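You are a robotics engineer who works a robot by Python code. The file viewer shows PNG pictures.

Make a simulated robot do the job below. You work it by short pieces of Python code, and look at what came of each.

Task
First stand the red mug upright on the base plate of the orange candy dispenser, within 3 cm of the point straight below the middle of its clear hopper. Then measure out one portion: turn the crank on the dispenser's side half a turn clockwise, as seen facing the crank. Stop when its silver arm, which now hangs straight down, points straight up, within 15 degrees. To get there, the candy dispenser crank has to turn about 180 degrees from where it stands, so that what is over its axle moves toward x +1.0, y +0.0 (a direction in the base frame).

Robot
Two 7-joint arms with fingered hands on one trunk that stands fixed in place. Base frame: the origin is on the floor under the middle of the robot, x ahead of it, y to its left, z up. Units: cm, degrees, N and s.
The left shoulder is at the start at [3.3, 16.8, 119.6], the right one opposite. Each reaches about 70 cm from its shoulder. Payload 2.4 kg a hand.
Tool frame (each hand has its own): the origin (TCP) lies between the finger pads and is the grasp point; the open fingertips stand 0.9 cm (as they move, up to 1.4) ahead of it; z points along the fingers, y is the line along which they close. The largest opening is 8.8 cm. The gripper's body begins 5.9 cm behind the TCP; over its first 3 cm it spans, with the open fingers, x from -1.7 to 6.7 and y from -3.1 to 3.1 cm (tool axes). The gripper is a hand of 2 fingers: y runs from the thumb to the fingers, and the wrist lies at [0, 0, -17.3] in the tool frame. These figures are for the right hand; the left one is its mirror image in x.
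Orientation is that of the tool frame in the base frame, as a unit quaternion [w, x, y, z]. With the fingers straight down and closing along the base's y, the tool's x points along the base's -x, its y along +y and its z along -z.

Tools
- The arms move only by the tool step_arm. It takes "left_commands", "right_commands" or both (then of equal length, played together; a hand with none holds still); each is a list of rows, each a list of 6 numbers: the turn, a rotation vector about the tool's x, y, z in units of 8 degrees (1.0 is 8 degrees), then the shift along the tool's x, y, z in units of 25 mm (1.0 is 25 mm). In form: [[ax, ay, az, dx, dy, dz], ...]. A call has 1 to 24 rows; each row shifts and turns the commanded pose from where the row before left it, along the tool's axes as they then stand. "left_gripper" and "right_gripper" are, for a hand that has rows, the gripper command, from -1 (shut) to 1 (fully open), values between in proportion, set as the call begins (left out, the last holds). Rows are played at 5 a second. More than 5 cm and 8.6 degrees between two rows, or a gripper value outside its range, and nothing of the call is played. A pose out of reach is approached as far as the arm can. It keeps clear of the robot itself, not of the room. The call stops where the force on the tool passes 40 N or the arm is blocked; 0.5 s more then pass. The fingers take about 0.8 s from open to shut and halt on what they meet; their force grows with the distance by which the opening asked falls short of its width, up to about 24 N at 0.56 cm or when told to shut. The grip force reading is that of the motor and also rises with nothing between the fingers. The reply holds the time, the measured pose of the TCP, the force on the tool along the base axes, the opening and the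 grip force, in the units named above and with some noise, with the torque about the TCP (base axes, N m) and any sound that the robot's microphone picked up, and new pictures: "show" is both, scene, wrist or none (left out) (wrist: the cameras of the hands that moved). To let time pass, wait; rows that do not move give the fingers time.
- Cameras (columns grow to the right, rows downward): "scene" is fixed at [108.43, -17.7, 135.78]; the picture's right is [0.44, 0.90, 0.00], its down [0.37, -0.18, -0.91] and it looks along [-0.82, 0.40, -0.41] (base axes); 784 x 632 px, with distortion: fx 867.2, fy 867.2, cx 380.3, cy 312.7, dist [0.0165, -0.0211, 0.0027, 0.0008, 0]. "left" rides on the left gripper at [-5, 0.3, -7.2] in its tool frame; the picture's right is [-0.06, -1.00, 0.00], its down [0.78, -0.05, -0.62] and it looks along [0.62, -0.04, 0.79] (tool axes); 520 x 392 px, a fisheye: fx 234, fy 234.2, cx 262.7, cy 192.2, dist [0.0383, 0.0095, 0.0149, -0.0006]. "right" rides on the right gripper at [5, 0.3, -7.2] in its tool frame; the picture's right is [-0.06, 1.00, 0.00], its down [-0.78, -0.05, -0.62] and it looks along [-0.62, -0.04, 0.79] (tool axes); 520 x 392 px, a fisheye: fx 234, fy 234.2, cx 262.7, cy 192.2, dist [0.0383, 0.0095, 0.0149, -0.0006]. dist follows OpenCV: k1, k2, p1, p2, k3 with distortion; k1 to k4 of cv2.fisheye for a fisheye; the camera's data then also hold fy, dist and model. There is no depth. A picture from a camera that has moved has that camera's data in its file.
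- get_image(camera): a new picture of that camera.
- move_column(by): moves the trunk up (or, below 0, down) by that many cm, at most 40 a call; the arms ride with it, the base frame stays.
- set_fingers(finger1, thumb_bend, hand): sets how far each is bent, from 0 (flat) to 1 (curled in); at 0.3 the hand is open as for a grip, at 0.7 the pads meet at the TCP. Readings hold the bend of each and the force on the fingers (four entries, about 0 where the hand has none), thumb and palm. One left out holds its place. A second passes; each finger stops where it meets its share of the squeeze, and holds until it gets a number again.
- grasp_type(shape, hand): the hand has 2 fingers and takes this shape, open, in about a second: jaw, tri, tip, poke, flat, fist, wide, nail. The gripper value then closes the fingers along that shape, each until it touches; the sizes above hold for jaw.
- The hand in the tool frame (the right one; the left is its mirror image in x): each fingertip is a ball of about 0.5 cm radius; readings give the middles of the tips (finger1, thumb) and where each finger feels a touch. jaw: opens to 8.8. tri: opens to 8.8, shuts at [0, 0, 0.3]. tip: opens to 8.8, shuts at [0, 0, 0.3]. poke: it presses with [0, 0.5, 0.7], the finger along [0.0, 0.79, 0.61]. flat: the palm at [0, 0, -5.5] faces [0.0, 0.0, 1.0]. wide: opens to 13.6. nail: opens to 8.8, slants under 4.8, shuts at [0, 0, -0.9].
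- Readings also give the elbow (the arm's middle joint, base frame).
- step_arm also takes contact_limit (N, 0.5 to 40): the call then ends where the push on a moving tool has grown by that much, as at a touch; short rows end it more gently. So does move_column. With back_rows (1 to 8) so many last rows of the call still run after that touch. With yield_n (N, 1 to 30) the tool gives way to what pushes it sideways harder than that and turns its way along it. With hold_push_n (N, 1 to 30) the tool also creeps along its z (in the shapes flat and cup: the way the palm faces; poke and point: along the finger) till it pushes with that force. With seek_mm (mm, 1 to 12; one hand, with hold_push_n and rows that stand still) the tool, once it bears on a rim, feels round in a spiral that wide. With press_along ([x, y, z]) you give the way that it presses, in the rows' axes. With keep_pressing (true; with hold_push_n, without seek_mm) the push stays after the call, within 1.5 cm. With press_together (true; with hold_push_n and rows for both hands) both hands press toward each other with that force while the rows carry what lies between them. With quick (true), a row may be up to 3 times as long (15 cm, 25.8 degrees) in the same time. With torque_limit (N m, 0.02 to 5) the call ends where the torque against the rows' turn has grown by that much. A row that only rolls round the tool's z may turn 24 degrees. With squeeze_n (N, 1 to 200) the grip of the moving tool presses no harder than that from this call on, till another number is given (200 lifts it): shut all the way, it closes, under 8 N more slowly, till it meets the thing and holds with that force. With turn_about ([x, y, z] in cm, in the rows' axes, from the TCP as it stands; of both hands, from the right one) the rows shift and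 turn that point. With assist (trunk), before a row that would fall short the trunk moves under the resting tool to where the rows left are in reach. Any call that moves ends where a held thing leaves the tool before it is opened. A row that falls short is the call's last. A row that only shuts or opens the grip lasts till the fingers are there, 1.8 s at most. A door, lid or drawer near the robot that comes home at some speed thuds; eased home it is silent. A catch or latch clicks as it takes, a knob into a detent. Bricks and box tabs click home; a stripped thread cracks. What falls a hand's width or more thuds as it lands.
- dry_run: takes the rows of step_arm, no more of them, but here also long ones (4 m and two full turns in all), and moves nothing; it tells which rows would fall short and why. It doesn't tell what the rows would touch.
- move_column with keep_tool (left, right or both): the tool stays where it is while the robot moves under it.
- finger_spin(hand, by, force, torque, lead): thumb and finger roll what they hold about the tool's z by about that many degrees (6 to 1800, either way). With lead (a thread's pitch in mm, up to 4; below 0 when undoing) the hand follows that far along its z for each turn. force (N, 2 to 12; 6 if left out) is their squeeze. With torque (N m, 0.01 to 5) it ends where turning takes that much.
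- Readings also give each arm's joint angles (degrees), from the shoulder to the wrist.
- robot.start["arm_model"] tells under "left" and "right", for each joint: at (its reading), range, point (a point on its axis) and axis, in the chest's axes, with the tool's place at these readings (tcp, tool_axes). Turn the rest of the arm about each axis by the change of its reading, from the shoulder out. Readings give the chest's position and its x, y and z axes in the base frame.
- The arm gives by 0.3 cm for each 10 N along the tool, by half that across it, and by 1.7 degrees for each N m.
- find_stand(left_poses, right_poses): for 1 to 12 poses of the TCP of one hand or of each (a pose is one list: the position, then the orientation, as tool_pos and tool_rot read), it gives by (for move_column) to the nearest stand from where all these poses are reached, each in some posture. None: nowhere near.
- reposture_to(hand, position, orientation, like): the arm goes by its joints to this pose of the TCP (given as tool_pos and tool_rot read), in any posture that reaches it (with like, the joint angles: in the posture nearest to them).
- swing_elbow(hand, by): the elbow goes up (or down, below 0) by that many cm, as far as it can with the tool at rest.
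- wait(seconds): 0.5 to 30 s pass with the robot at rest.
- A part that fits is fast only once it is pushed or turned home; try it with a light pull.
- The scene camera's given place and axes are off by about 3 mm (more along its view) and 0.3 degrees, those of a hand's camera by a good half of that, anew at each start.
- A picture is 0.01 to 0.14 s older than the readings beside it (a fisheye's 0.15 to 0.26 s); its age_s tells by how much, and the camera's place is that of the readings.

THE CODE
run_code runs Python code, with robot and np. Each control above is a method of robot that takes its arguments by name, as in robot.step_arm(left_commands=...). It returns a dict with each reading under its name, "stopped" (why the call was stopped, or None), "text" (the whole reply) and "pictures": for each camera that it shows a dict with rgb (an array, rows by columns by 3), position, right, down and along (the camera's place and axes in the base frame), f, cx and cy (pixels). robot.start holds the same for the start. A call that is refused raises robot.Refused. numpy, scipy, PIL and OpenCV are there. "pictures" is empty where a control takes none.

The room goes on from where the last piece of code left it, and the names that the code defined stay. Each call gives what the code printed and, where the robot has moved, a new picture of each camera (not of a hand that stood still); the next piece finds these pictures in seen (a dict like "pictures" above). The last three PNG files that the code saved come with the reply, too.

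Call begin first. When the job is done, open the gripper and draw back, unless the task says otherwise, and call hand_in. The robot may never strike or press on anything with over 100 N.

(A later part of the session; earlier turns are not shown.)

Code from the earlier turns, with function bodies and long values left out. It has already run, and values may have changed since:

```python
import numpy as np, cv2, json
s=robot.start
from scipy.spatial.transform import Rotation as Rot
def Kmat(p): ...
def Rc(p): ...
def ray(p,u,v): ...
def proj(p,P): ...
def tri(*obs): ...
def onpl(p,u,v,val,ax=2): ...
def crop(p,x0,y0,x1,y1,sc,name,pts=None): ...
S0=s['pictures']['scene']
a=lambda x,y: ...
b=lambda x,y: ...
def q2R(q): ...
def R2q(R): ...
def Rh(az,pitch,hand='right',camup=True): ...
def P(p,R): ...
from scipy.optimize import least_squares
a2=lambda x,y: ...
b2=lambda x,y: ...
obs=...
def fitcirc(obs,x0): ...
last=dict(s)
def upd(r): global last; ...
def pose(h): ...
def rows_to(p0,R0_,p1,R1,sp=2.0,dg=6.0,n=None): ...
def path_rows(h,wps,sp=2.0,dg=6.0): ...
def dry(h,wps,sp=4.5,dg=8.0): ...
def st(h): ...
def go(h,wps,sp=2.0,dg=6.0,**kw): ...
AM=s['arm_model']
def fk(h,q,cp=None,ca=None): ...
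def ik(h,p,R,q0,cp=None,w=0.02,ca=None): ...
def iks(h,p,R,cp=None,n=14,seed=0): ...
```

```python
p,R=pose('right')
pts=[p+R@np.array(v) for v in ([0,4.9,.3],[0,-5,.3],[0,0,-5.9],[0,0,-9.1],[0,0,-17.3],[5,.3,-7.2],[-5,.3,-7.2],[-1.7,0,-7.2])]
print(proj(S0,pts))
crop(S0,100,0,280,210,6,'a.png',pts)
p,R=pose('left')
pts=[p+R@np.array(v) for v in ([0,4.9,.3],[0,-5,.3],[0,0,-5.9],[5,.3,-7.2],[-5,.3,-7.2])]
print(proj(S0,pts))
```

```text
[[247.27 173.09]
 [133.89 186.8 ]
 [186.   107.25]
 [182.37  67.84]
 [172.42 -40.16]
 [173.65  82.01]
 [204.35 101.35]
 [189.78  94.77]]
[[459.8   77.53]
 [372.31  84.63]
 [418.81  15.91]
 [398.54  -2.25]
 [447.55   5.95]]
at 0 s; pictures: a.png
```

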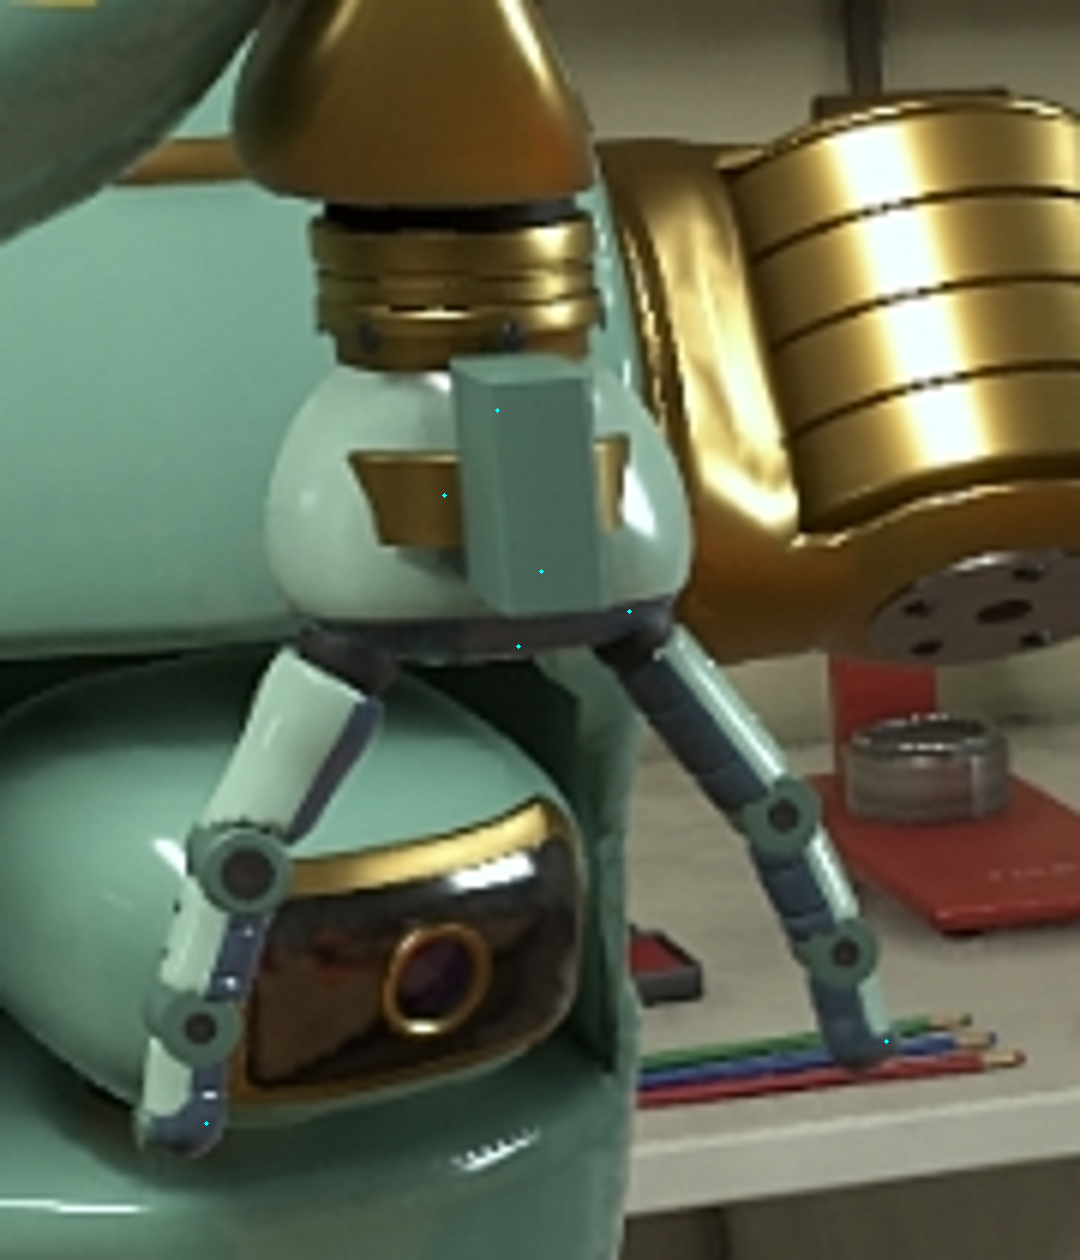

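```python
Rd=pose('left')[1]
dry('left',[([22,44,110],Rd),([24,46,98],Rh(-35,0,'left',True))])
Rz=lambda d:Rot.from_euler('z',d,degrees=True).as_matrix()
dry('left',[([22,44,110],Rz(70)@Rd),([22,44,105],Rz(145)@Rd),([24,46,98],Rh(-35,20,'left',False))])
dry('left',[([22,44,110],Rz(-100)@Rd),([22,44,105],Rz(-215)@Rd),([24,46,98],Rh(-35,20,'left',False))])
```

```text
18 rows: left hand would fall short: row 4, 5, 6 (row 4: joint 1, 6 at its end (1 is at the shoulder); short by 4.0 cm and 0.0 degrees; another posture of the arm reaches the last pose; with assist the robot looks for a place from which the rows are in reach)
left fingertips at the last pose, as now bent (base frame): [[27.1, 49.8, 98.1], [21.4, 41.7, 98.1]]
21 rows: left hand would fall short: row 4, 5, 6, 7, 8, 9 (row 4: joint 1, 6 at its end (1 is at the shoulder); short by 1.5 cm and 4.0 degrees; another posture of the arm reaches the last pose; with assist the robot looks for a place from which the rows are in reach)
left fingertips at the last pose, as now bent (base frame): [[21.5, 41.7, 98.0], [27.2, 49.8, 98.0]]
20 rows: left hand would fall short: row 4, 5, 6, 7, 8, 9, 10, 11, 12, 13, 14, 15, 16, 17, 18, 19, 20 (row 4: joint 1, 6 at its end (1 is at the shoulder); short by 1.5 cm and 6.0 degrees; another posture of the arm reaches the last pose; with assist the robot looks for a place from which the rows are in reach)
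left fingertips at the last pose, as now bent (base frame): [[21.5, 41.7, 98.0], [27.1, 49.9, 98.0]]
at 0 s; pictures: scene
```

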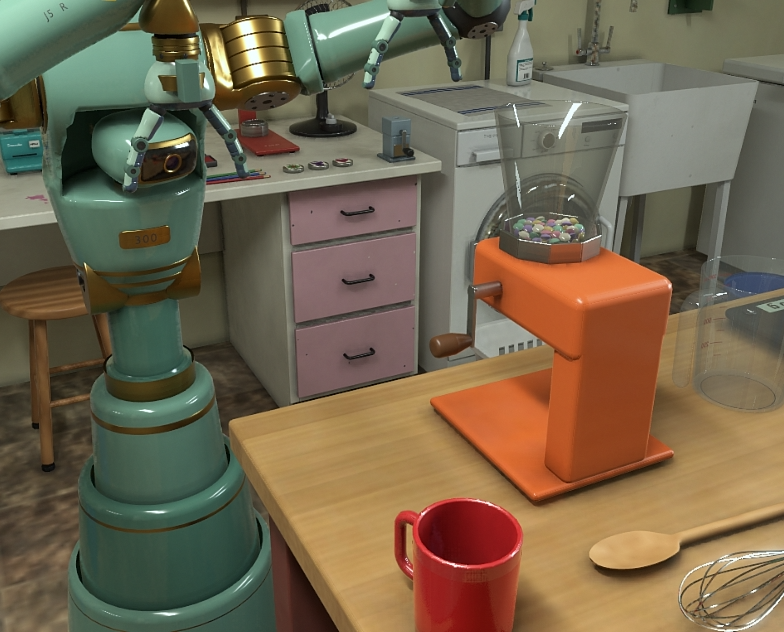

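```python
def simq(h,q0,q1,n=8):
    for t in np.linspace(0,1,n+1):
        q=np.array(q0)*(1-t)+np.array(q1)*t; p,R,pts=fk(h,q)
        print('%.2f'%t,'tcp',p,'cam',p+R@np.array([5 if h=='right' else -5,0,-7.2]),'wrist',pts[5],'elb',pts[3])
qL,e=ik('left',np.array([24,46,98.]),Rh(-35,20,'left',False),np.array([58,108,-109,84,23,62,-46.]));print(qL,e)
simq('left',last['left_joint angles'],qL)
dry('left',[([26,30,108],Rh(0,90,'left')),([22,40,100],Rz(145)@Rd),([24,46,98],Rh(-35,20,'left',False))])
```

```text
[  58.32  107.72 -108.49   84.38   23.11   62.32  -45.72] 2.1054151260812044e-06
0.00 tcp [ 30.02  24.12 121.46] cam [ 35.01  24.12 128.67] wrist [ 29.98  24.12 138.76] elb [ 14.82  40.27 126.95]
0.12 tcp [ 29.18  23.66 117.31] cam [ 35.67  25.78 122.82] wrist [ 33.12  28.33 133.5 ] elb [ 13.82  41.42 124.19]
0.25 tcp [ 28.44  23.4  114.34] cam [ 35.45  27.6  117.51] wrist [ 34.66  32.67 127.55] elb [ 12.2   42.36 121.88]
0.38 tcp [ 28.27  23.8  112.08] cam [ 34.61  29.82 112.71] wrist [ 34.44  37.03 121.38] elb [ 10.1   43.09 120.15]
0.50 tcp [ 28.68  25.34 109.93] cam [ 33.2   32.67 108.27] wrist [ 32.41  41.3  115.49] elb [  7.67  43.59 119.09]
0.62 tcp [ 29.24  28.34 107.38] cam [ 31.02  36.28 104.12] wrist [ 28.7   45.37 110.38] elb [  5.08  43.87 118.76]
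0.75 tcp [ 29.16  32.92 104.26] cam [ 27.75  40.65 100.38] wrist [ 23.57  49.13 106.53] elb [  2.51  43.92 119.17]
0.88 tcp [ 27.61  38.93 100.88] cam [23.12 45.61 97.41] wrist [ 17.4   52.48 104.29] elb [  0.16  43.73 120.3 ]
1.00 tcp [24. 46. 98.] cam [17.06 50.86 95.76] wrist [ 10.69  55.33 103.92] elb [ -1.82  43.31 122.08]
21 rows: every row is in reach
left fingertips at the last pose, as now bent (base frame): [[21.5, 41.7, 97.9], [27.2, 49.9, 97.9]]
at 0 s; pictures: scene
```

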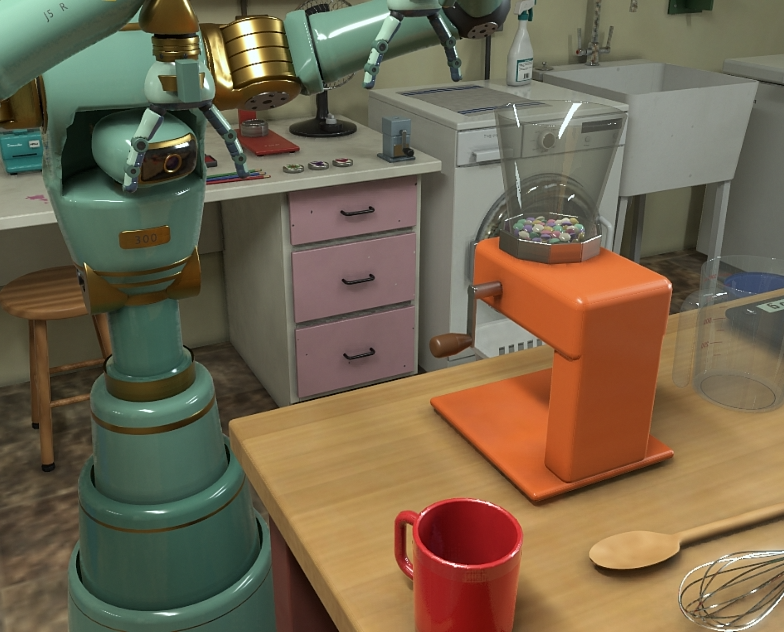

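```python
go('left',[([25,29,108],Rh(0,90,'left'))])
go('left',[([22,40,100],Rz(145)@Rd)])
go('left',[([24,46,98],Rh(-35,20,'left',False))])
```

```text
left pos [ 25.1   28.95 108.05] az -135.1 pitch 89.8 x [-1.  0.  0.] F [-0.8, 0.1, 0.3] T [0.03, 0.01, 0.01] w 8.8 gf 0.1 elb [5.6, 43.8, 119.67] q [109.8, 91.2, -91.2, 134.6, -79.2, 101.2, -45.6] chest [1.74, 0.14, 119.58] t 2.7
left pos [ 21.95  40.01 100.04] az 117.5 pitch 89.8 x [ 0.82 -0.57 -0.  ] F [-0.2, -0.2, -0.7] T [0.02, 0.0, -0.01] w 8.8 gf 0.0 elb [-3.06, 43.33, 118.51] q [96.8, 109.8, -96.1, 123.8, -92.8, 88.3, 69.3] chest [1.66, 0.19, 119.15] t 8.6
left pos [24.07 45.93 98.18] az -34.7 pitch 19.6 x [ 0.27 -0.2   0.94] F [0.1, 0.6, 0.5] T [0.02, 0.03, -0.01] w 8.8 gf 0.1 elb [-8.14, 38.19, 106.88] q [134.9, 132.4, -125.8, 86.0, -46.0, 71.3, 1.9] chest [1.69, 0.16, 119.36] t 11.4
at 11 s; pictures: scene, left
```

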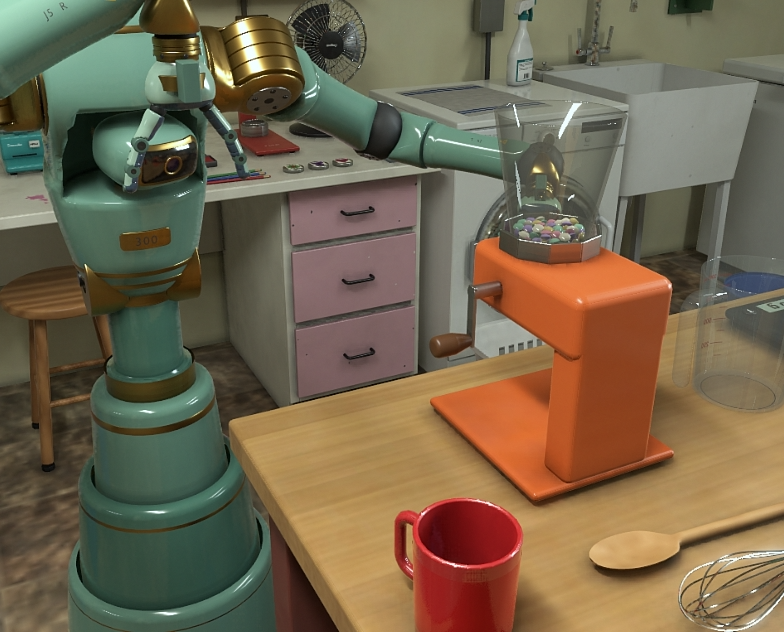

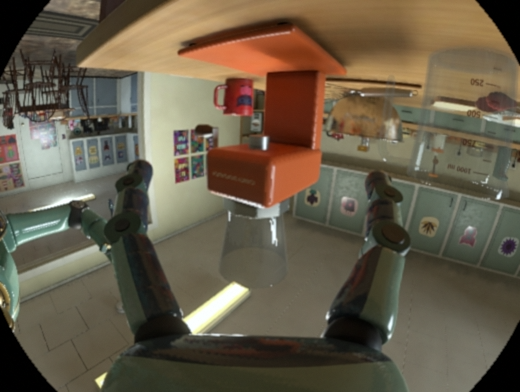

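```python
L1=seen['left']; print({k:v for k,v in L1.items() if k!='rgb'})
crop(L1,170,10,360,230,6,'a.png')
```

```text
{'position': array([17.08, 50.52, 95.79]), 'right': array([ 0.55,  0.83, -0.05]), 'down': array([-0.24,  0.22,  0.95]), 'along': array([ 0.8 , -0.51,  0.32]), 'f': 234.0, 'cx': 262.7, 'cy': 192.2, 'fy': 234.2, 'dist': array([ 0.04,  0.01,  0.01, -0.  ]), 'model': 'fisheye', 'age_s': 0.18}
at 11 s; pictures: a.png
```

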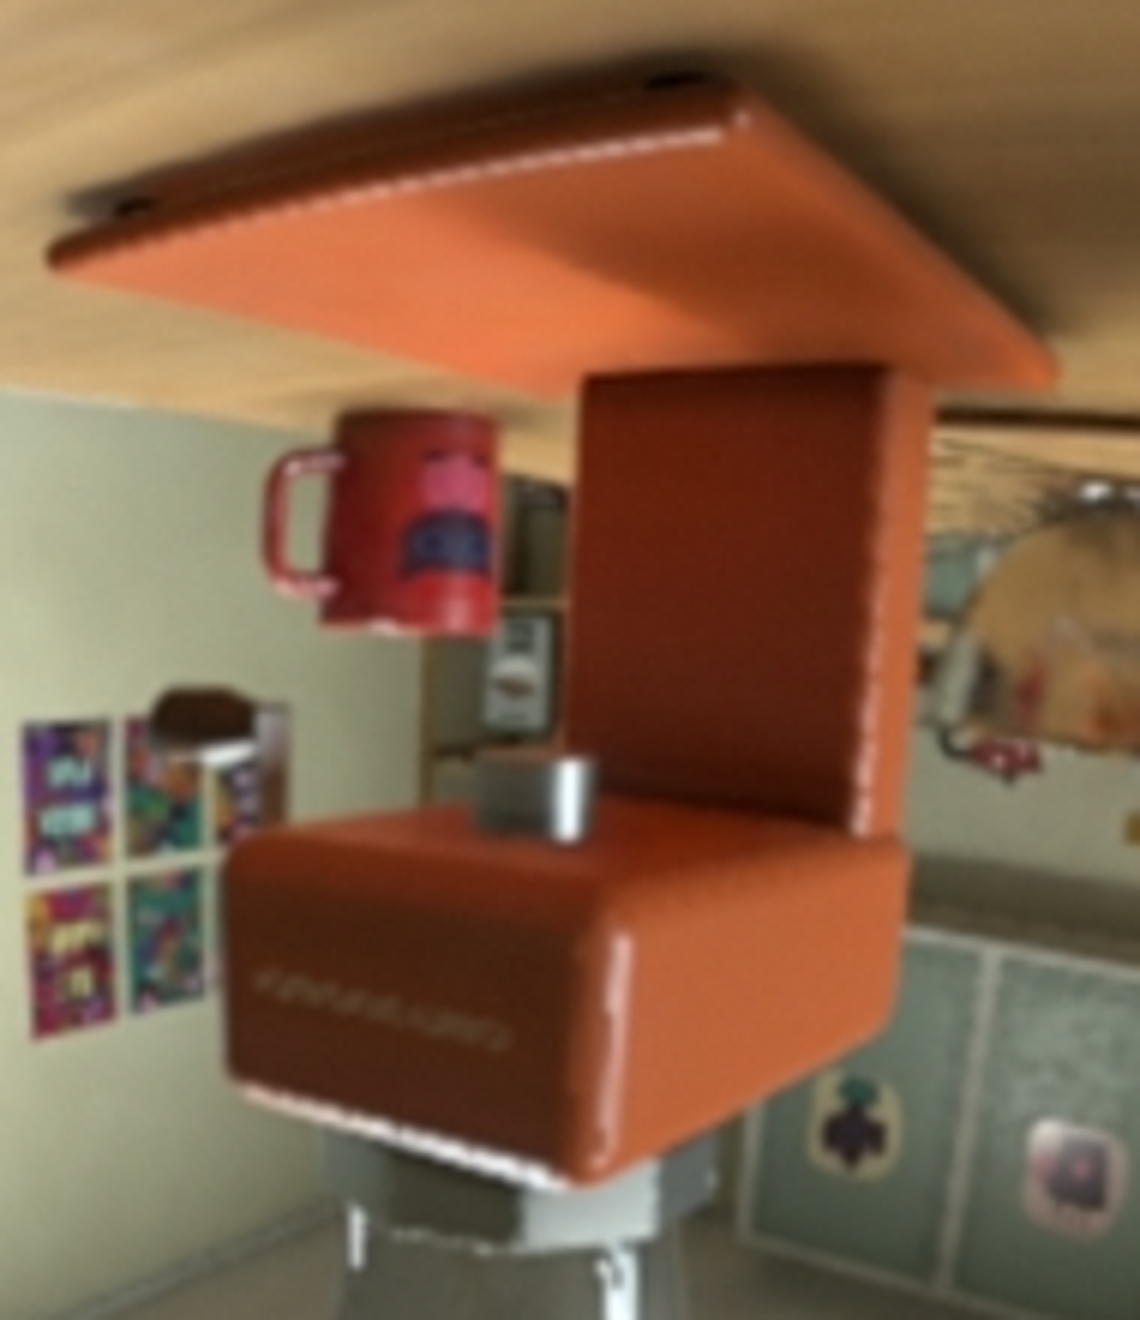

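```python
c=lambda x,y:(L1,170+(x+.5)/6-.5,10+(y+.5)/6-.5)
def onv(p,u,v,C):
    # on the vertical plane through C that faces the camera
    o,d=ray(p,u,v); n=np.array([C[0]-o[0],C[1]-o[1],0]);n/=np.linalg.norm(n)
    return o+d*((np.array([C[0],C[1],0])-o)@n)/(d@n)
T=np.array([43.7,31.9])
for n,xy in dict(spL=(475,755),spR=(598,758),spTopL=(475,825),spTopR=(595,830)).items(): print(n,onv(*c(*xy),T))
print('knob end',tri(a(135,860),b(632,595),c(160,720)))
print('knob bottom/top',onv(*c(200,686),[43.7,20.7]),onv(*c(200,760),[43.7,20.7]))
print('plate NR',tri(a(122,1020),b(614,298),c(52,262)))
print('plate NL',tri(b(903,345),c(745,120)))
print('plate FL',tri(a(851,1180),c(1055,378)))
print('head corner bottom',onv(*c(235,842),[38.8,26.8]), onv(*c(600,885),[38.8,37]))
M=np.array([65.26,10.11])
for n,xy in dict(rimL=(318,628),rimR=(497,632),botL=(335,415),botR=(497,418)).items(): print(n,onv(*c(*xy),M))
hd=np.array([-np.cos(np.radians(21)),-np.sin(np.radians(21)),0]);nn=np.cross(hd,[0,0,1])
for xy in [(340,445),(290,452),(268,475),(262,520),(263,570),(280,593),(320,600)]:
    o,d=ray(*c(*xy)); X=o+d*((np.r_[M,0]-o)@nn)/(d@nn); print(xy,'rad %.2f z %.2f'%((X-np.r_[M,0])@hd,X[2]))
print('column front',onpl(*c(585,378),87.5),onpl(*c(885,368),87.5))
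```

```text
spL [43.08 31.01 98.5 ]
spR [44.69 33.32 98.43]
spTopL [ 43.11  31.06 100.12]
spTopR [ 44.71  33.34 100.11]
knob end (array([43.7 , 19.32, 98.4 ]), array([0.12, 0.06, 0.08]))
knob bottom/top [43.83 20.81 97.32] [43.84 20.82 99.39]
plate NR (array([36.1 , 23.55, 87.45]), array([0.19, 0.17, 0.3 ]))
plate NL (array([36.19, 40.46, 87.46]), array([0.14, 0.14]))
plate FL (array([55.44, 40.28, 87.47]), array([0.05, 0.05]))
head corner bottom [ 39.2   27.17 100.56] [ 38.89  37.14 100.2 ]
rimL [62.88  7.27 95.61]
rimR [67.92 13.28 95.53]
botL [63.13  7.57 86.23]
botR [67.63 12.93 86.08]
(340, 445) rad 3.39 z 87.76
(290, 452) rad 5.67 z 88.25
(268, 475) rad 6.62 z 89.28
(262, 520) rad 6.82 z 91.16
(263, 570) rad 6.70 z 93.24
(280, 593) rad 5.91 z 94.18
(320, 600) rad 4.05 z 94.42
column front [54.41 26.03 87.5 ] [54.43 35.79 87.5 ]
at 11 s; pictures: none, as the robot has not moved
```

```python
go('right',[([40,-8,112],Rh(20,45,'right',False)),([46,-4,104],Rh(21,15,'right',False))])
r=upd(robot.move_column(by=-10,keep_tool='both')); print(r['text'])
```

```text
right pos [ 45.87  -4.3  104.2 ] az 21.1 pitch 14.9 x [-0.24 -0.09 -0.97] F [-0.7, -0.1, 0.0] T [-0.03, -0.02, 0.01] w 8.79 gf 0.1 elb [22.18, -34.26, 109.95] q [67.3, 45.6, -84.2, 124.3, -4.8, -58.0, -9.1] chest [1.66, 0.13, 118.79] t 15.5
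time: 17.7
left_tool_pos: [24.06, 45.94, 98.17]
left_tool_rot: [0.172, 0.78, -0.248, 0.549]
left_contact_force: [-0.7, 0.6, 0.1]
left_wrist_torque: [-0.01, 0.03, 0.02]
left_grip_width: 8.8
left_grasp_force: 0.1
left_shape: jaw
left_bend: [0.3, 0.3]
left_finger forces: [0.1, 0.1, 0.0, 0.0, 0.0, 0.1]
left_fingertips: [[0.02, 4.82, 0.3], [-0.03, -5.0, 0.27]]
left_joint angles: [127.6, 130.7, -106.1, 95.0, -43.4, 74.5, 16.6]
left_elbow: [-8.55, 38.88, 100.4]
right_tool_pos: [45.78, -4.27, 104.3]
right_tool_rot: [0.599, -0.145, 0.78, 0.11]
right_contact_force: [-0.3, 0.0, -0.2]
right_wrist_torque: [0.0, 0.0, -0.02]
right_grip_width: 8.79
right_grasp_force: 0.1
right_shape: jaw
right_bend: [0.3, 0.3]
right_finger forces: [0.0, 0.1, 0.0, 0.1, 0.1, 0.1]
right_fingertips: [[0.0, 4.93, 0.42], [0.02, -5.01, 0.3]]
right_joint angles: [82.4, 46.7, -76.9, 131.8, 15.8, -66.4, -16.7]
right_elbow: [24.39, -34.47, 105.2]
trunk travel left (down, up): [-32.2, 52.8]
chest position: [2.75, 0.11, 109.6]
chest axes: [[0.9948, -0.0001, -0.102], [0.0, 1.0, -0.001], [0.102, 0.001, 0.9948]]
at 18 s; pictures: scene, right
```

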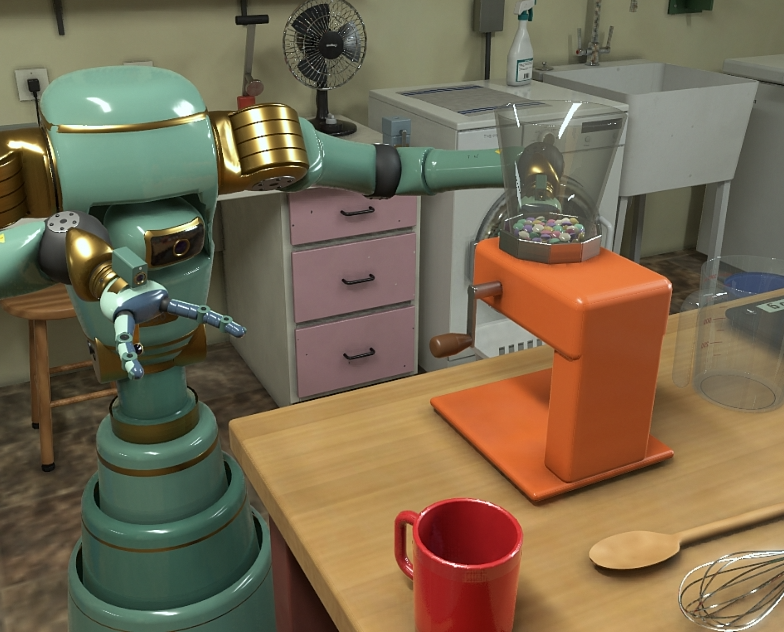

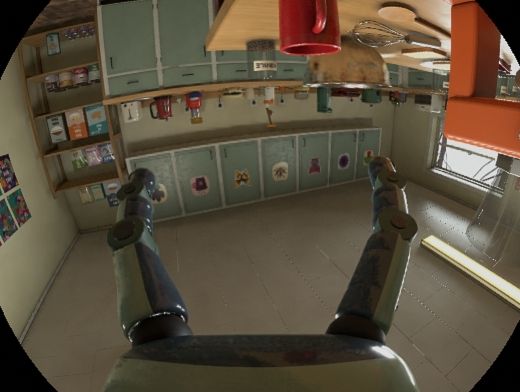

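```python
S=seen['scene'];p,R=pose('right')
pts=[p+R@np.array(v) for v in ([0,4.9,.3],[0,-5,.3],[0,0,-5.9],[5,.3,-7.2],[-3,0,-7],[-4,0,-7],[-5,0,-7],[-4,0,-10])]
crop(S,60,215,260,390,6,'a.png',pts)
Rg=Rh(21,15,'right',False); u=np.array([np.cos(np.radians(21)),np.sin(np.radians(21)),0])
G=np.r_[M,92.4]-1.2*u; print(G)
dry('right',[(G-10*u+[0,0,2],Rg),(G,Rg)])
```

```text
[64.14  9.68 92.4 ]
7 rows: every row is in reach
right fingertips at the last pose, as now bent (base frame): [[62.8, 14.5, 92.3], [66.3, 5.2, 92.3]]
at 18 s; pictures: scene, a.png
```

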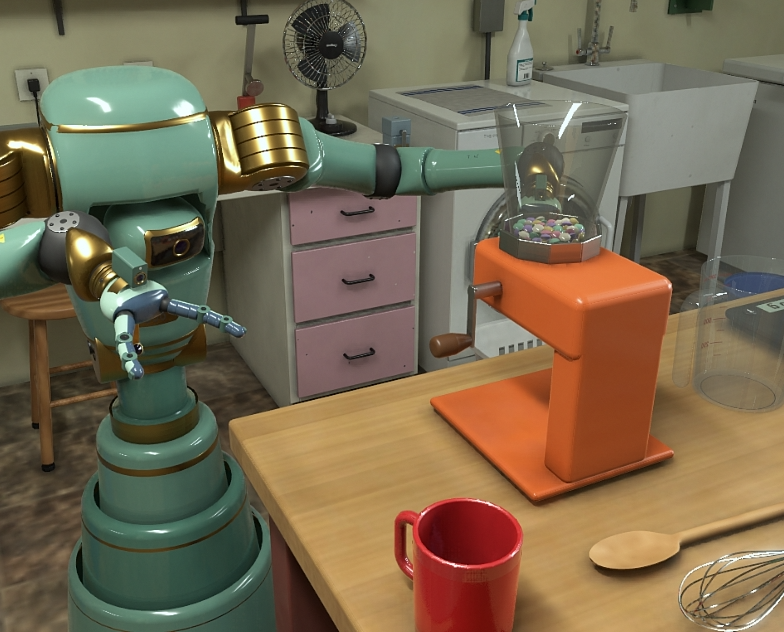

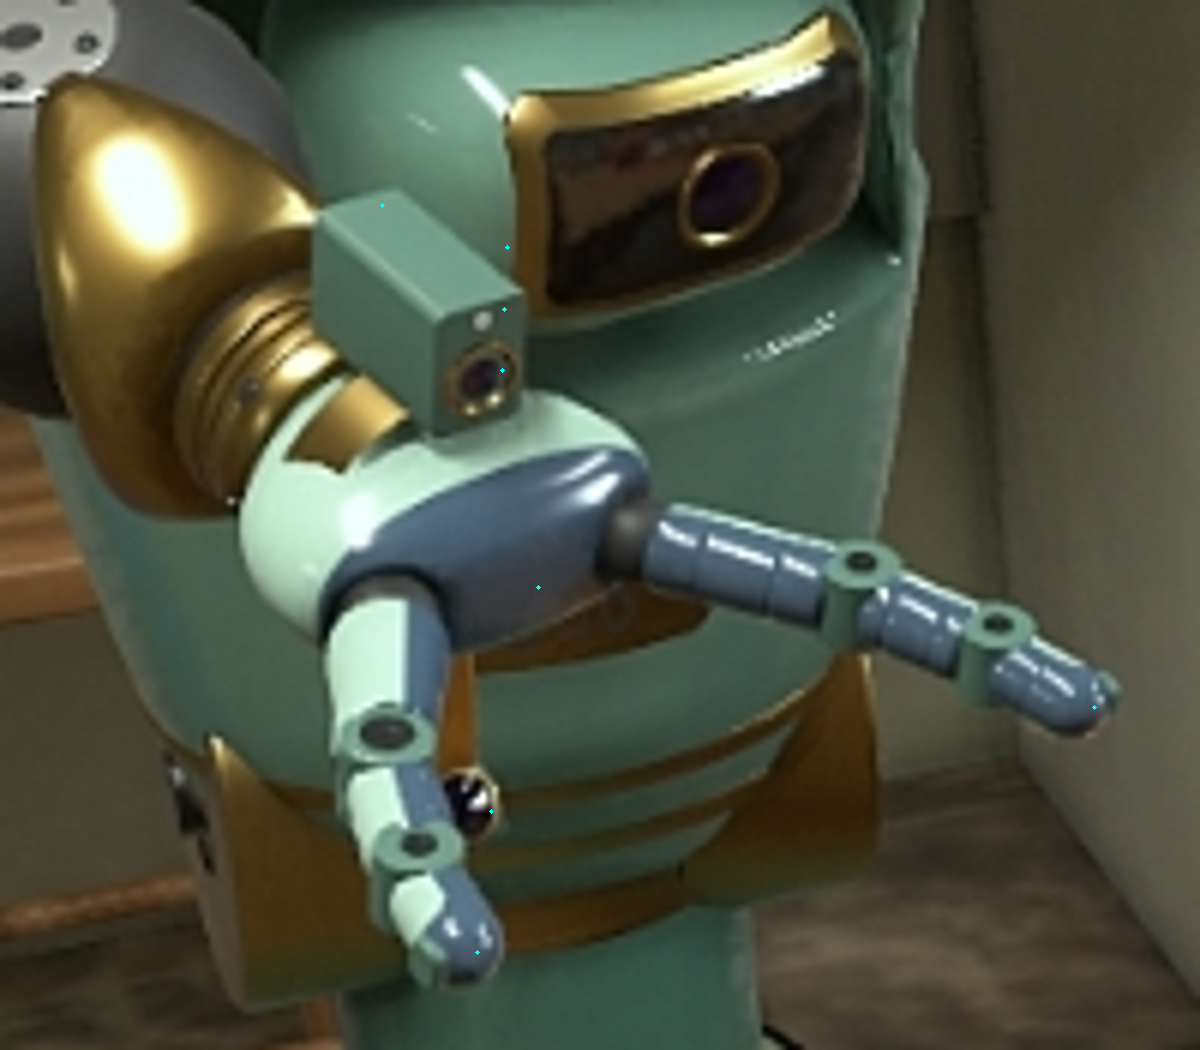

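```python
PIT=13
def U(az): return np.array([np.cos(np.radians(az)),np.sin(np.radians(az)),0])
def mp(c,z,az,d=1.2): return (np.r_[c[0],c[1],z]-d*U(az),Rh(az,PIT,'right',False))
def dry1(h,wps):
    p,R=pose(h);rows=[]
    for p1,R1 in wps:
        rows+=rows_to(p,R,p1,R1,n=1);p,R=np.array(p1,float),R1
    r=robot.dry_run(**{h+'_commands':rows});print(r['text']);return r
T=np.array([43.8,32.0])
for az in (25,32,40):
    print('az',az)
    dry1('right',[mp(M-10*U(21)[:2],94,21),mp(M,92.2,21),mp(M,95,21),mp([48,10],95,az),mp([37,13],95,az+10),mp([35.5,20],94.5,az+10),mp([36,27],94.3,az),mp([40,30.5],94.3,az),mp(T,94.3,az)])
```

```text
az 25
right hand would fall short: row 8, 9 (row 8: joint 2 at its end (1 is at the shoulder); short by 2.1 cm and 0.0 degrees; no clear posture reaches the last pose from here; it does with the tool turned by [3.0, 1.0, 15.0] degrees about the base axes; with assist the robot looks for a place from which the rows are in reach)
right fingertips at the last pose, as now bent (base frame): [[41.0, 36.2, 94.2], [45.1, 27.2, 94.2]]
az 32
right hand would fall short: row 9 (row 9: joint 2 at its end (1 is at the shoulder); short by 2.0 cm and 0.0 degrees; no clear posture reaches the last pose from here; it does with the tool turned by [-4.0, 10.0, 10.0] degrees about the base axes; with assist the robot looks for a place from which the rows are in reach)
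right fingertips at the last pose, as now bent (base frame): [[40.6, 35.8, 94.2], [45.7, 27.4, 94.2]]
az 40
every row is in reach
right fingertips at the last pose, as now bent (base frame): [[40.1, 35.3, 94.2], [46.4, 27.7, 94.2]]
at 18 s; pictures: scene
```

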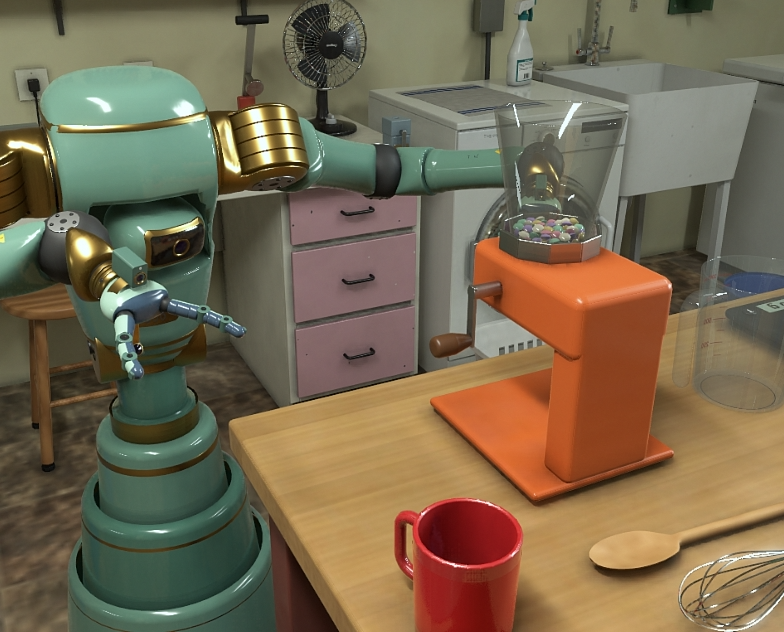

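```python
go('right',[mp(M,96,21,13),mp(M,92.6,21,10)])
```

```text
right pos [55.88  6.77 92.48] az 21.3 pitch 13.1 x [-0.21 -0.08 -0.97] F [-0.3, -0.3, -0.3] T [0.0, 0.01, -0.01] w 8.79 gf 0.2 elb [28.9, -22.19, 98.33] q [71.3, 16.9, -83.2, 87.7, -7.6, -49.4, -8.7] chest [2.86, 0.12, 109.41] t 20.3
at 20 s; pictures: scene, right
```

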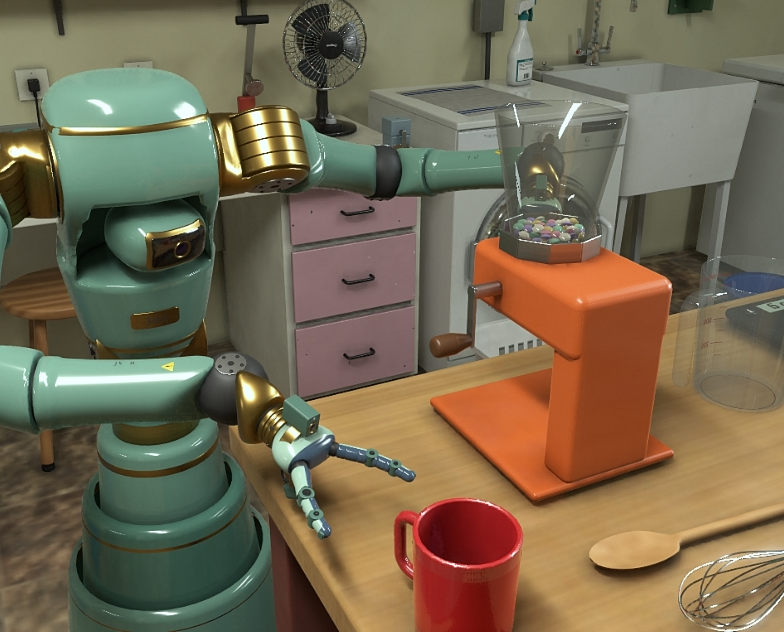

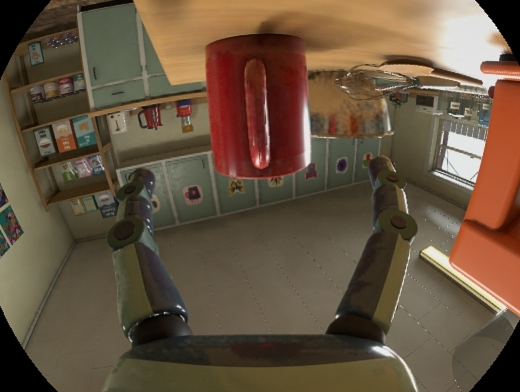

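```python
R1=seen['right'];S1=seen['scene']
def circ(c,r,z,n=48): 
    t=np.linspace(0,2*np.pi,n,endpoint=False); return np.stack([c[0]+r*np.cos(t),c[1]+r*np.sin(t),0*t+z],1)
p,R=pose('right')
tips=[p+R@np.array(v) for v in last['right_fingertips']]
crop(R1,110,10,420,210,4,'a.png',np.vstack([circ(M,4,95.4),circ(M,3.6,86),tips]))
crop(S1,250,390,540,632,4,'b.png',np.vstack([circ(M,4,95.3),tips]))
im=R1['rgb'].astype(int)
for v in (60,80,100,120,140,160):
    row=im[v]; m=(row[:,0]>1.9*row[:,1])&(row[:,0]>35)
    idx=np.where(m[190:325])[0]+190
    ul,ur=idx.min()-.5,idx.max()+.5
    o,d1=ray(R1,ul,v);o,d2=ray(R1,ur,v)
    a1,a2_=[np.degrees(np.arctan2(d[1],d[0])) for d in (d1,d2)]
    D=np.linalg.norm(M-o[:2])
    print(v,ul,ur,'az mid %.2f'%((a1+a2_)/2),'r %.2f'%(D*np.sin(np.radians(abs(a1-a2_)/2))),'z %.1f'%(o[2]+D*d1[2]/np.hypot(*d1[:2])),'exp az %.2f'%np.degrees(np.arctan2(M[1]-o[1],M[0]-o[0])),'D %.1f'%D)
```

```text
60 206.5 304.5 az mid 19.04 r 3.54 z 86.8 exp az 19.32 D 18.1
80 206.5 305.5 az mid 18.83 r 3.62 z 88.3 exp az 19.32 D 18.1
100 207.5 300.5 az mid 18.03 r 3.45 z 89.7 exp az 19.32 D 18.1
120 209.5 299.5 az mid 17.80 r 3.41 z 91.3 exp az 19.32 D 18.1
140 210.5 299.5 az mid 17.56 r 3.45 z 92.8 exp az 19.32 D 18.1
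160 213.5 298.5 az mid 17.42 r 3.39 z 94.5 exp az 19.32 D 18.1
at 20 s; pictures: a.png, b.png
```

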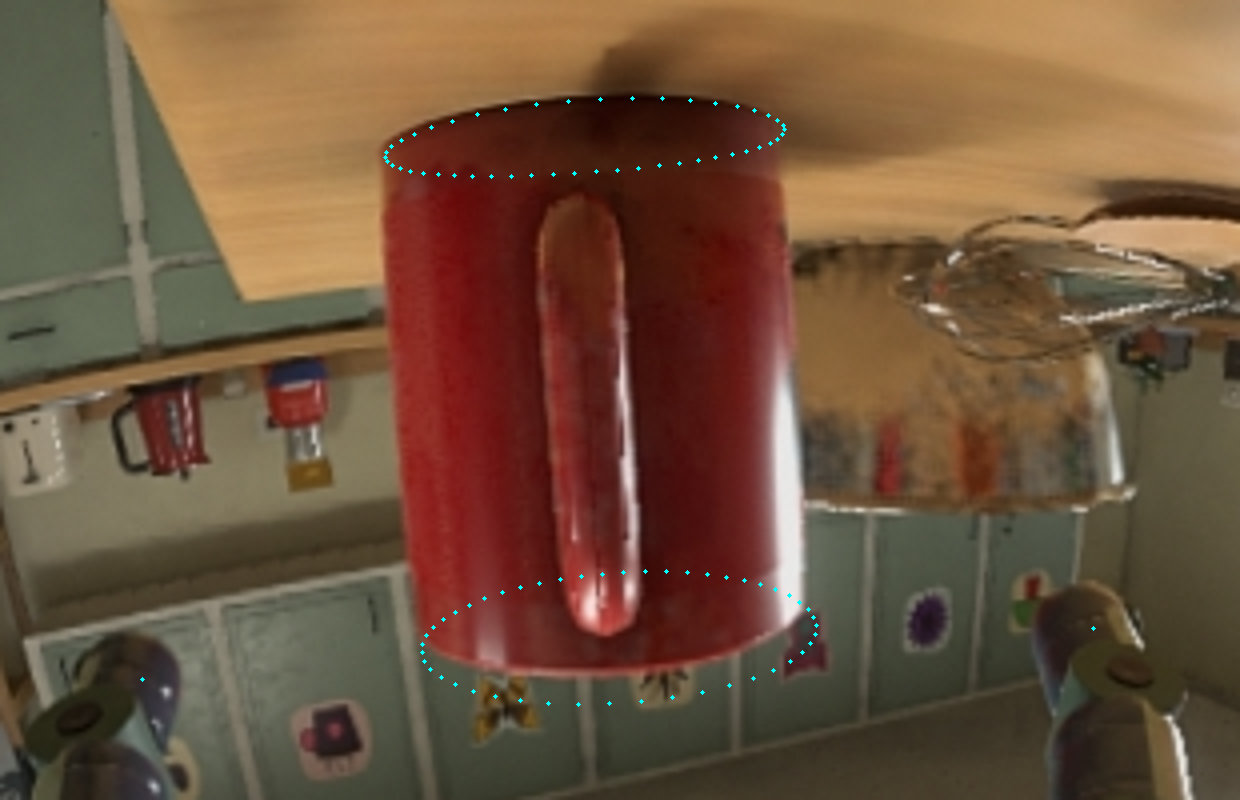

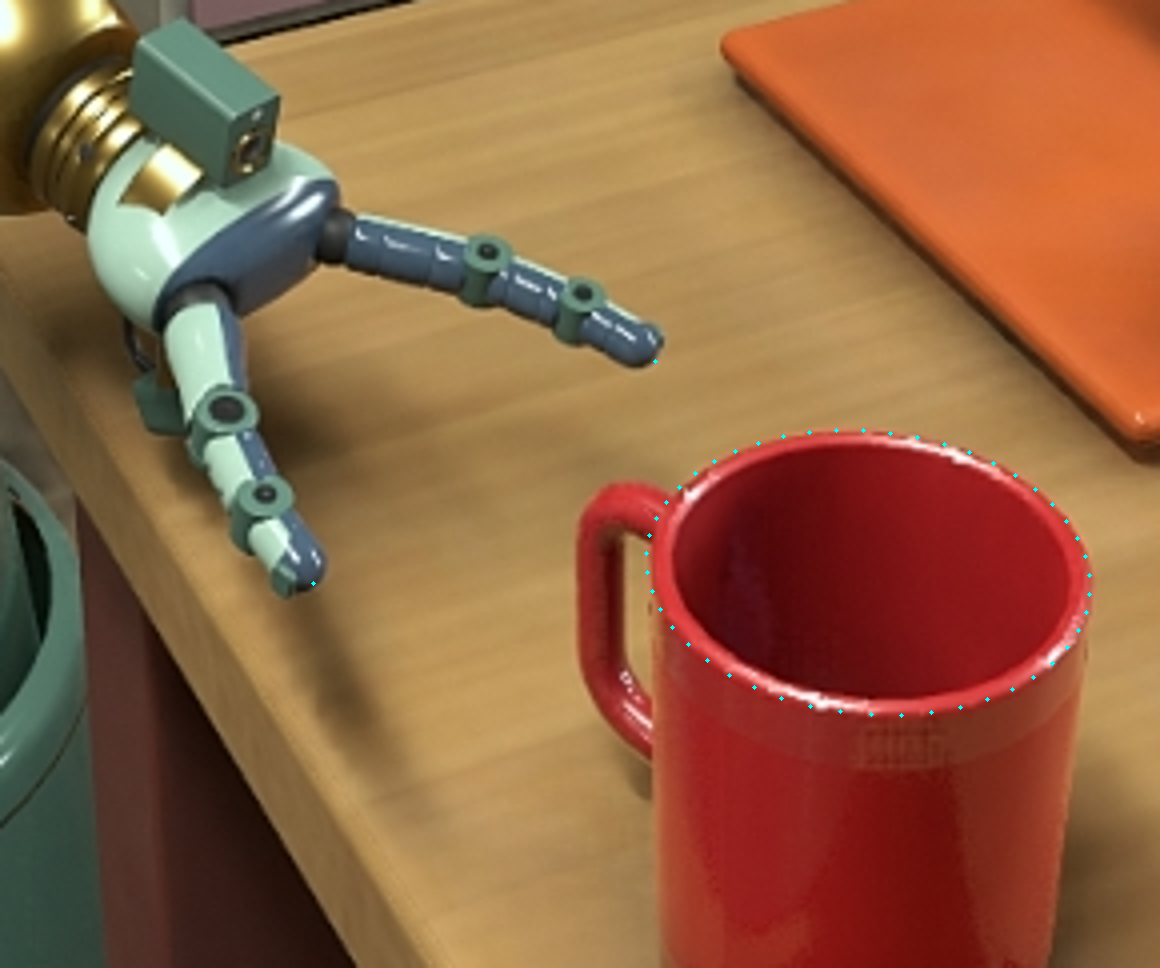

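```python
def pix(x0,y0,sc): return lambda x,y:(x0+(x+.5)/sc-.5,y0+(y+.5)/sc-.5)
cal=[]
def tp(pos,q,v): return np.array(pos)+q2R(q)@np.array(v)
f=pix(100,0,6); cal+=[(tp(s['right_tool_pos'],s['right_tool_rot'],[0,4.9,.3]),f(850,1030)),(tp(s['right_tool_pos'],s['right_tool_rot'],[0,-5,.3]),f(180,1118))]
f=pix(340,0,6); cal+=[(tp(s['left_tool_pos'],s['left_tool_rot'],[0,4.85,.3]),f(695,460)),(tp(s['left_tool_pos'],s['left_tool_rot'],[0,-5,.3]),f(172,500))]
f=pix(60,215,6); pq=([45.78,-4.27,104.3],[0.599,-0.145,0.78,0.11]); cal+=[(tp(*pq,[0,4.9,.3]),f(1070,700)),(tp(*pq,[0,-5,.3]),f(465,950)),(tp(*pq,[5,.3,-7.2]),f(468,800))]
f=pix(250,390,4); pq=(last['right_tool_pos'],last['right_tool_rot']); cal+=[(tp(*pq,[0,4.9,.3]),f(638,345)),(tp(*pq,[0,-5,.3]),f(303,565))]
def adj(p,x):
    p=dict(p); Rr=Rot.from_rotvec(np.radians(x[3:6])).as_matrix()
    p['position']=p['position']+x[:3]
    for k in('right','down','along'): p[k]=Rr@p[k]
    return p
def fc(x):
    p=adj(S0,x); return np.r_[np.concatenate([(proj(p,P_)[0]-np.array(uv))/1.3 for P_,uv in cal]),x[:3]/.3,x[3:]/.25]
rr=least_squares(fc,np.zeros(6)); XS=rr.x; print(XS,rr.fun[:-6]*1.3)
SC=adj(S0,XS)
a=lambda x,y:(SC,390+(x+.5)/3-.5,60+(y+.5)/3-.5)
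d_=lambda x,y:(R1,)+pix(110,10,4)(x,y)
obs2=[(SC,)+o[1:] if o[0] is S0 else o for o in obs]+[d_(440,660),d_(500,673),d_(580,676),d_(660,670),d_(740,650),d_(795,625)]
def fitc(obs,x0):
    t=np.linspace(0,2*np.pi,720)
    def f(x):
        C=np.stack([x[0]+x[3]*np.cos(t),x[1]+x[3]*np.sin(t),0*t+x[2]],1);out=[]
        for o in obs:
            oo,d=ray(*o); out.append(np.linalg.norm(np.cross(C-oo,d),axis=1).min())
        return out
    r=least_squares(f,x0,diff_step=1e-4); return r.x,r.fun
print(fitc(obs2,[65.4,10.2,95.1,4]))
print('knob end',tri(a(135,860),b(632,595),c(160,720)))
print('axle end',tri(a(242,690),b(820,685)))
print('plate NR',tri(a(122,1020),b(614,298),c(52,262)))
print('plate FL',tri(a(851,1180),c(1055,378)))
print('ring',tri(a(482,508),c(522,1190)))
```

```text
[ 0.22  0.02  0.02 -0.16 -0.03 -0.24] [ 1.92  0.36  0.31 -0.26 -0.69 -0.67 -0.46 -0.02  0.45 -0.62 -1.23 -1.14
  0.52  0.52 -0.24  0.43 -0.33  1.41]
(array([65.54, 10.21, 95.04,  4.02]), array([0.13, 0.02, 0.04, 0.08, 0.1 , 0.02, 0.06, 0.06, 0.02, 0.05, 0.12,
       0.22, 0.07, 0.11, 0.12, 0.05, 0.04, 0.14, 0.1 , 0.02, 0.07, 0.09,
       0.1 , 0.02, 0.03, 0.04, 0.1 , 0.1 ]))
knob end (array([43.78, 19.48, 98.27]), array([0.25, 0.1 , 0.21]))
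axle end (array([ 43.91,  23.48, 103.51]), array([0.06, 0.06]))
plate NR (array([36.19, 23.69, 87.31]), array([0.07, 0.24, 0.19]))
plate FL (array([56.05, 40.18, 87.38]), array([0.02, 0.02]))
ring (array([ 38.05,  36.54, 105.96]), array([0.27, 0.27]))
at 20 s; pictures: none, as the robot has not moved
```

```python
M=np.array([65.5,10.18])
go('right',[mp(M,92.3,21,6)],sp=1.0)
r=go('right',[mp(M,92.15,21,2.5)],sp=0.5,contact_limit=2.5)
```

```text
right pos [60.05  7.92 92.35] az 21.0 pitch 12.9 x [-0.21 -0.08 -0.97] F [0.4, -0.4, 0.5] T [0.0, 0.0, 0.0] w 8.79 gf 0.0 elb [29.81, -18.85, 99.14] q [73.2, 10.0, -82.4, 71.4, -7.1, -40.1, -9.1] chest [2.87, 0.14, 109.41] t 21.7
right pos [63.25  9.22 92.38] az 21.1 pitch 12.9 x [-0.21 -0.08 -0.97] F [-0.4, 0.7, 0.1] T [-0.01, -0.03, -0.01] w 8.79 gf 0.1 elb [30.05, -15.23, 99.64] q [74.9, 1.9, -81.7, 54.5, -7.1, -31.4, -9.0] chest [2.87, 0.15, 109.41] t 23.6
at 24 s; pictures: scene, right
```

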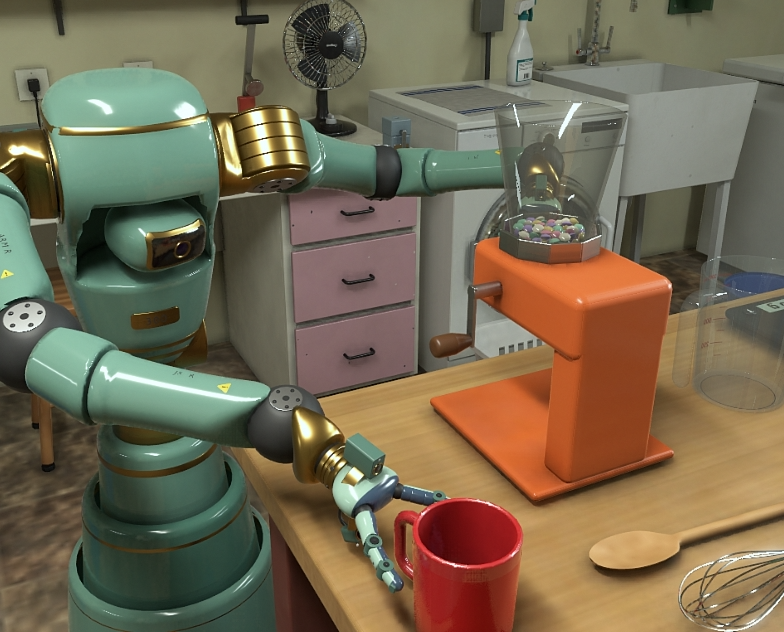

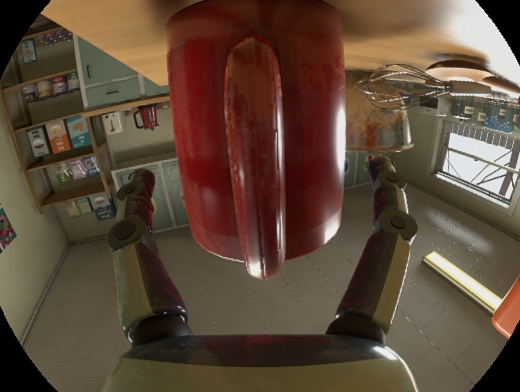

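```python
r=go('right',[mp(M,92.1,21,1.2)],sp=0.3,contact_limit=2.0)
S=robot.get_image(camera='scene')['pictures']['scene']
crop(S,310,420,540,632,5,'a.png')
L=robot.get_image(camera='left')['pictures']['left']
crop(L,180,60,270,130,12,'b.png')
```

```text
right pos [64.42  9.79 91.81] az 21.0 pitch 12.9 x [-0.21 -0.08 -0.97] F [0.6, -0.1, 0.2] T [-0.01, 0.03, -0.02] w 8.79 gf 0.1 elb [29.91, -12.91, 100.22] q [75.3, -2.5, -81.2, 45.3, -8.3, -26.5, -8.3] chest [2.88, 0.16, 109.42] t 25.0
at 25 s; pictures: scene, right, a.png, b.png
```

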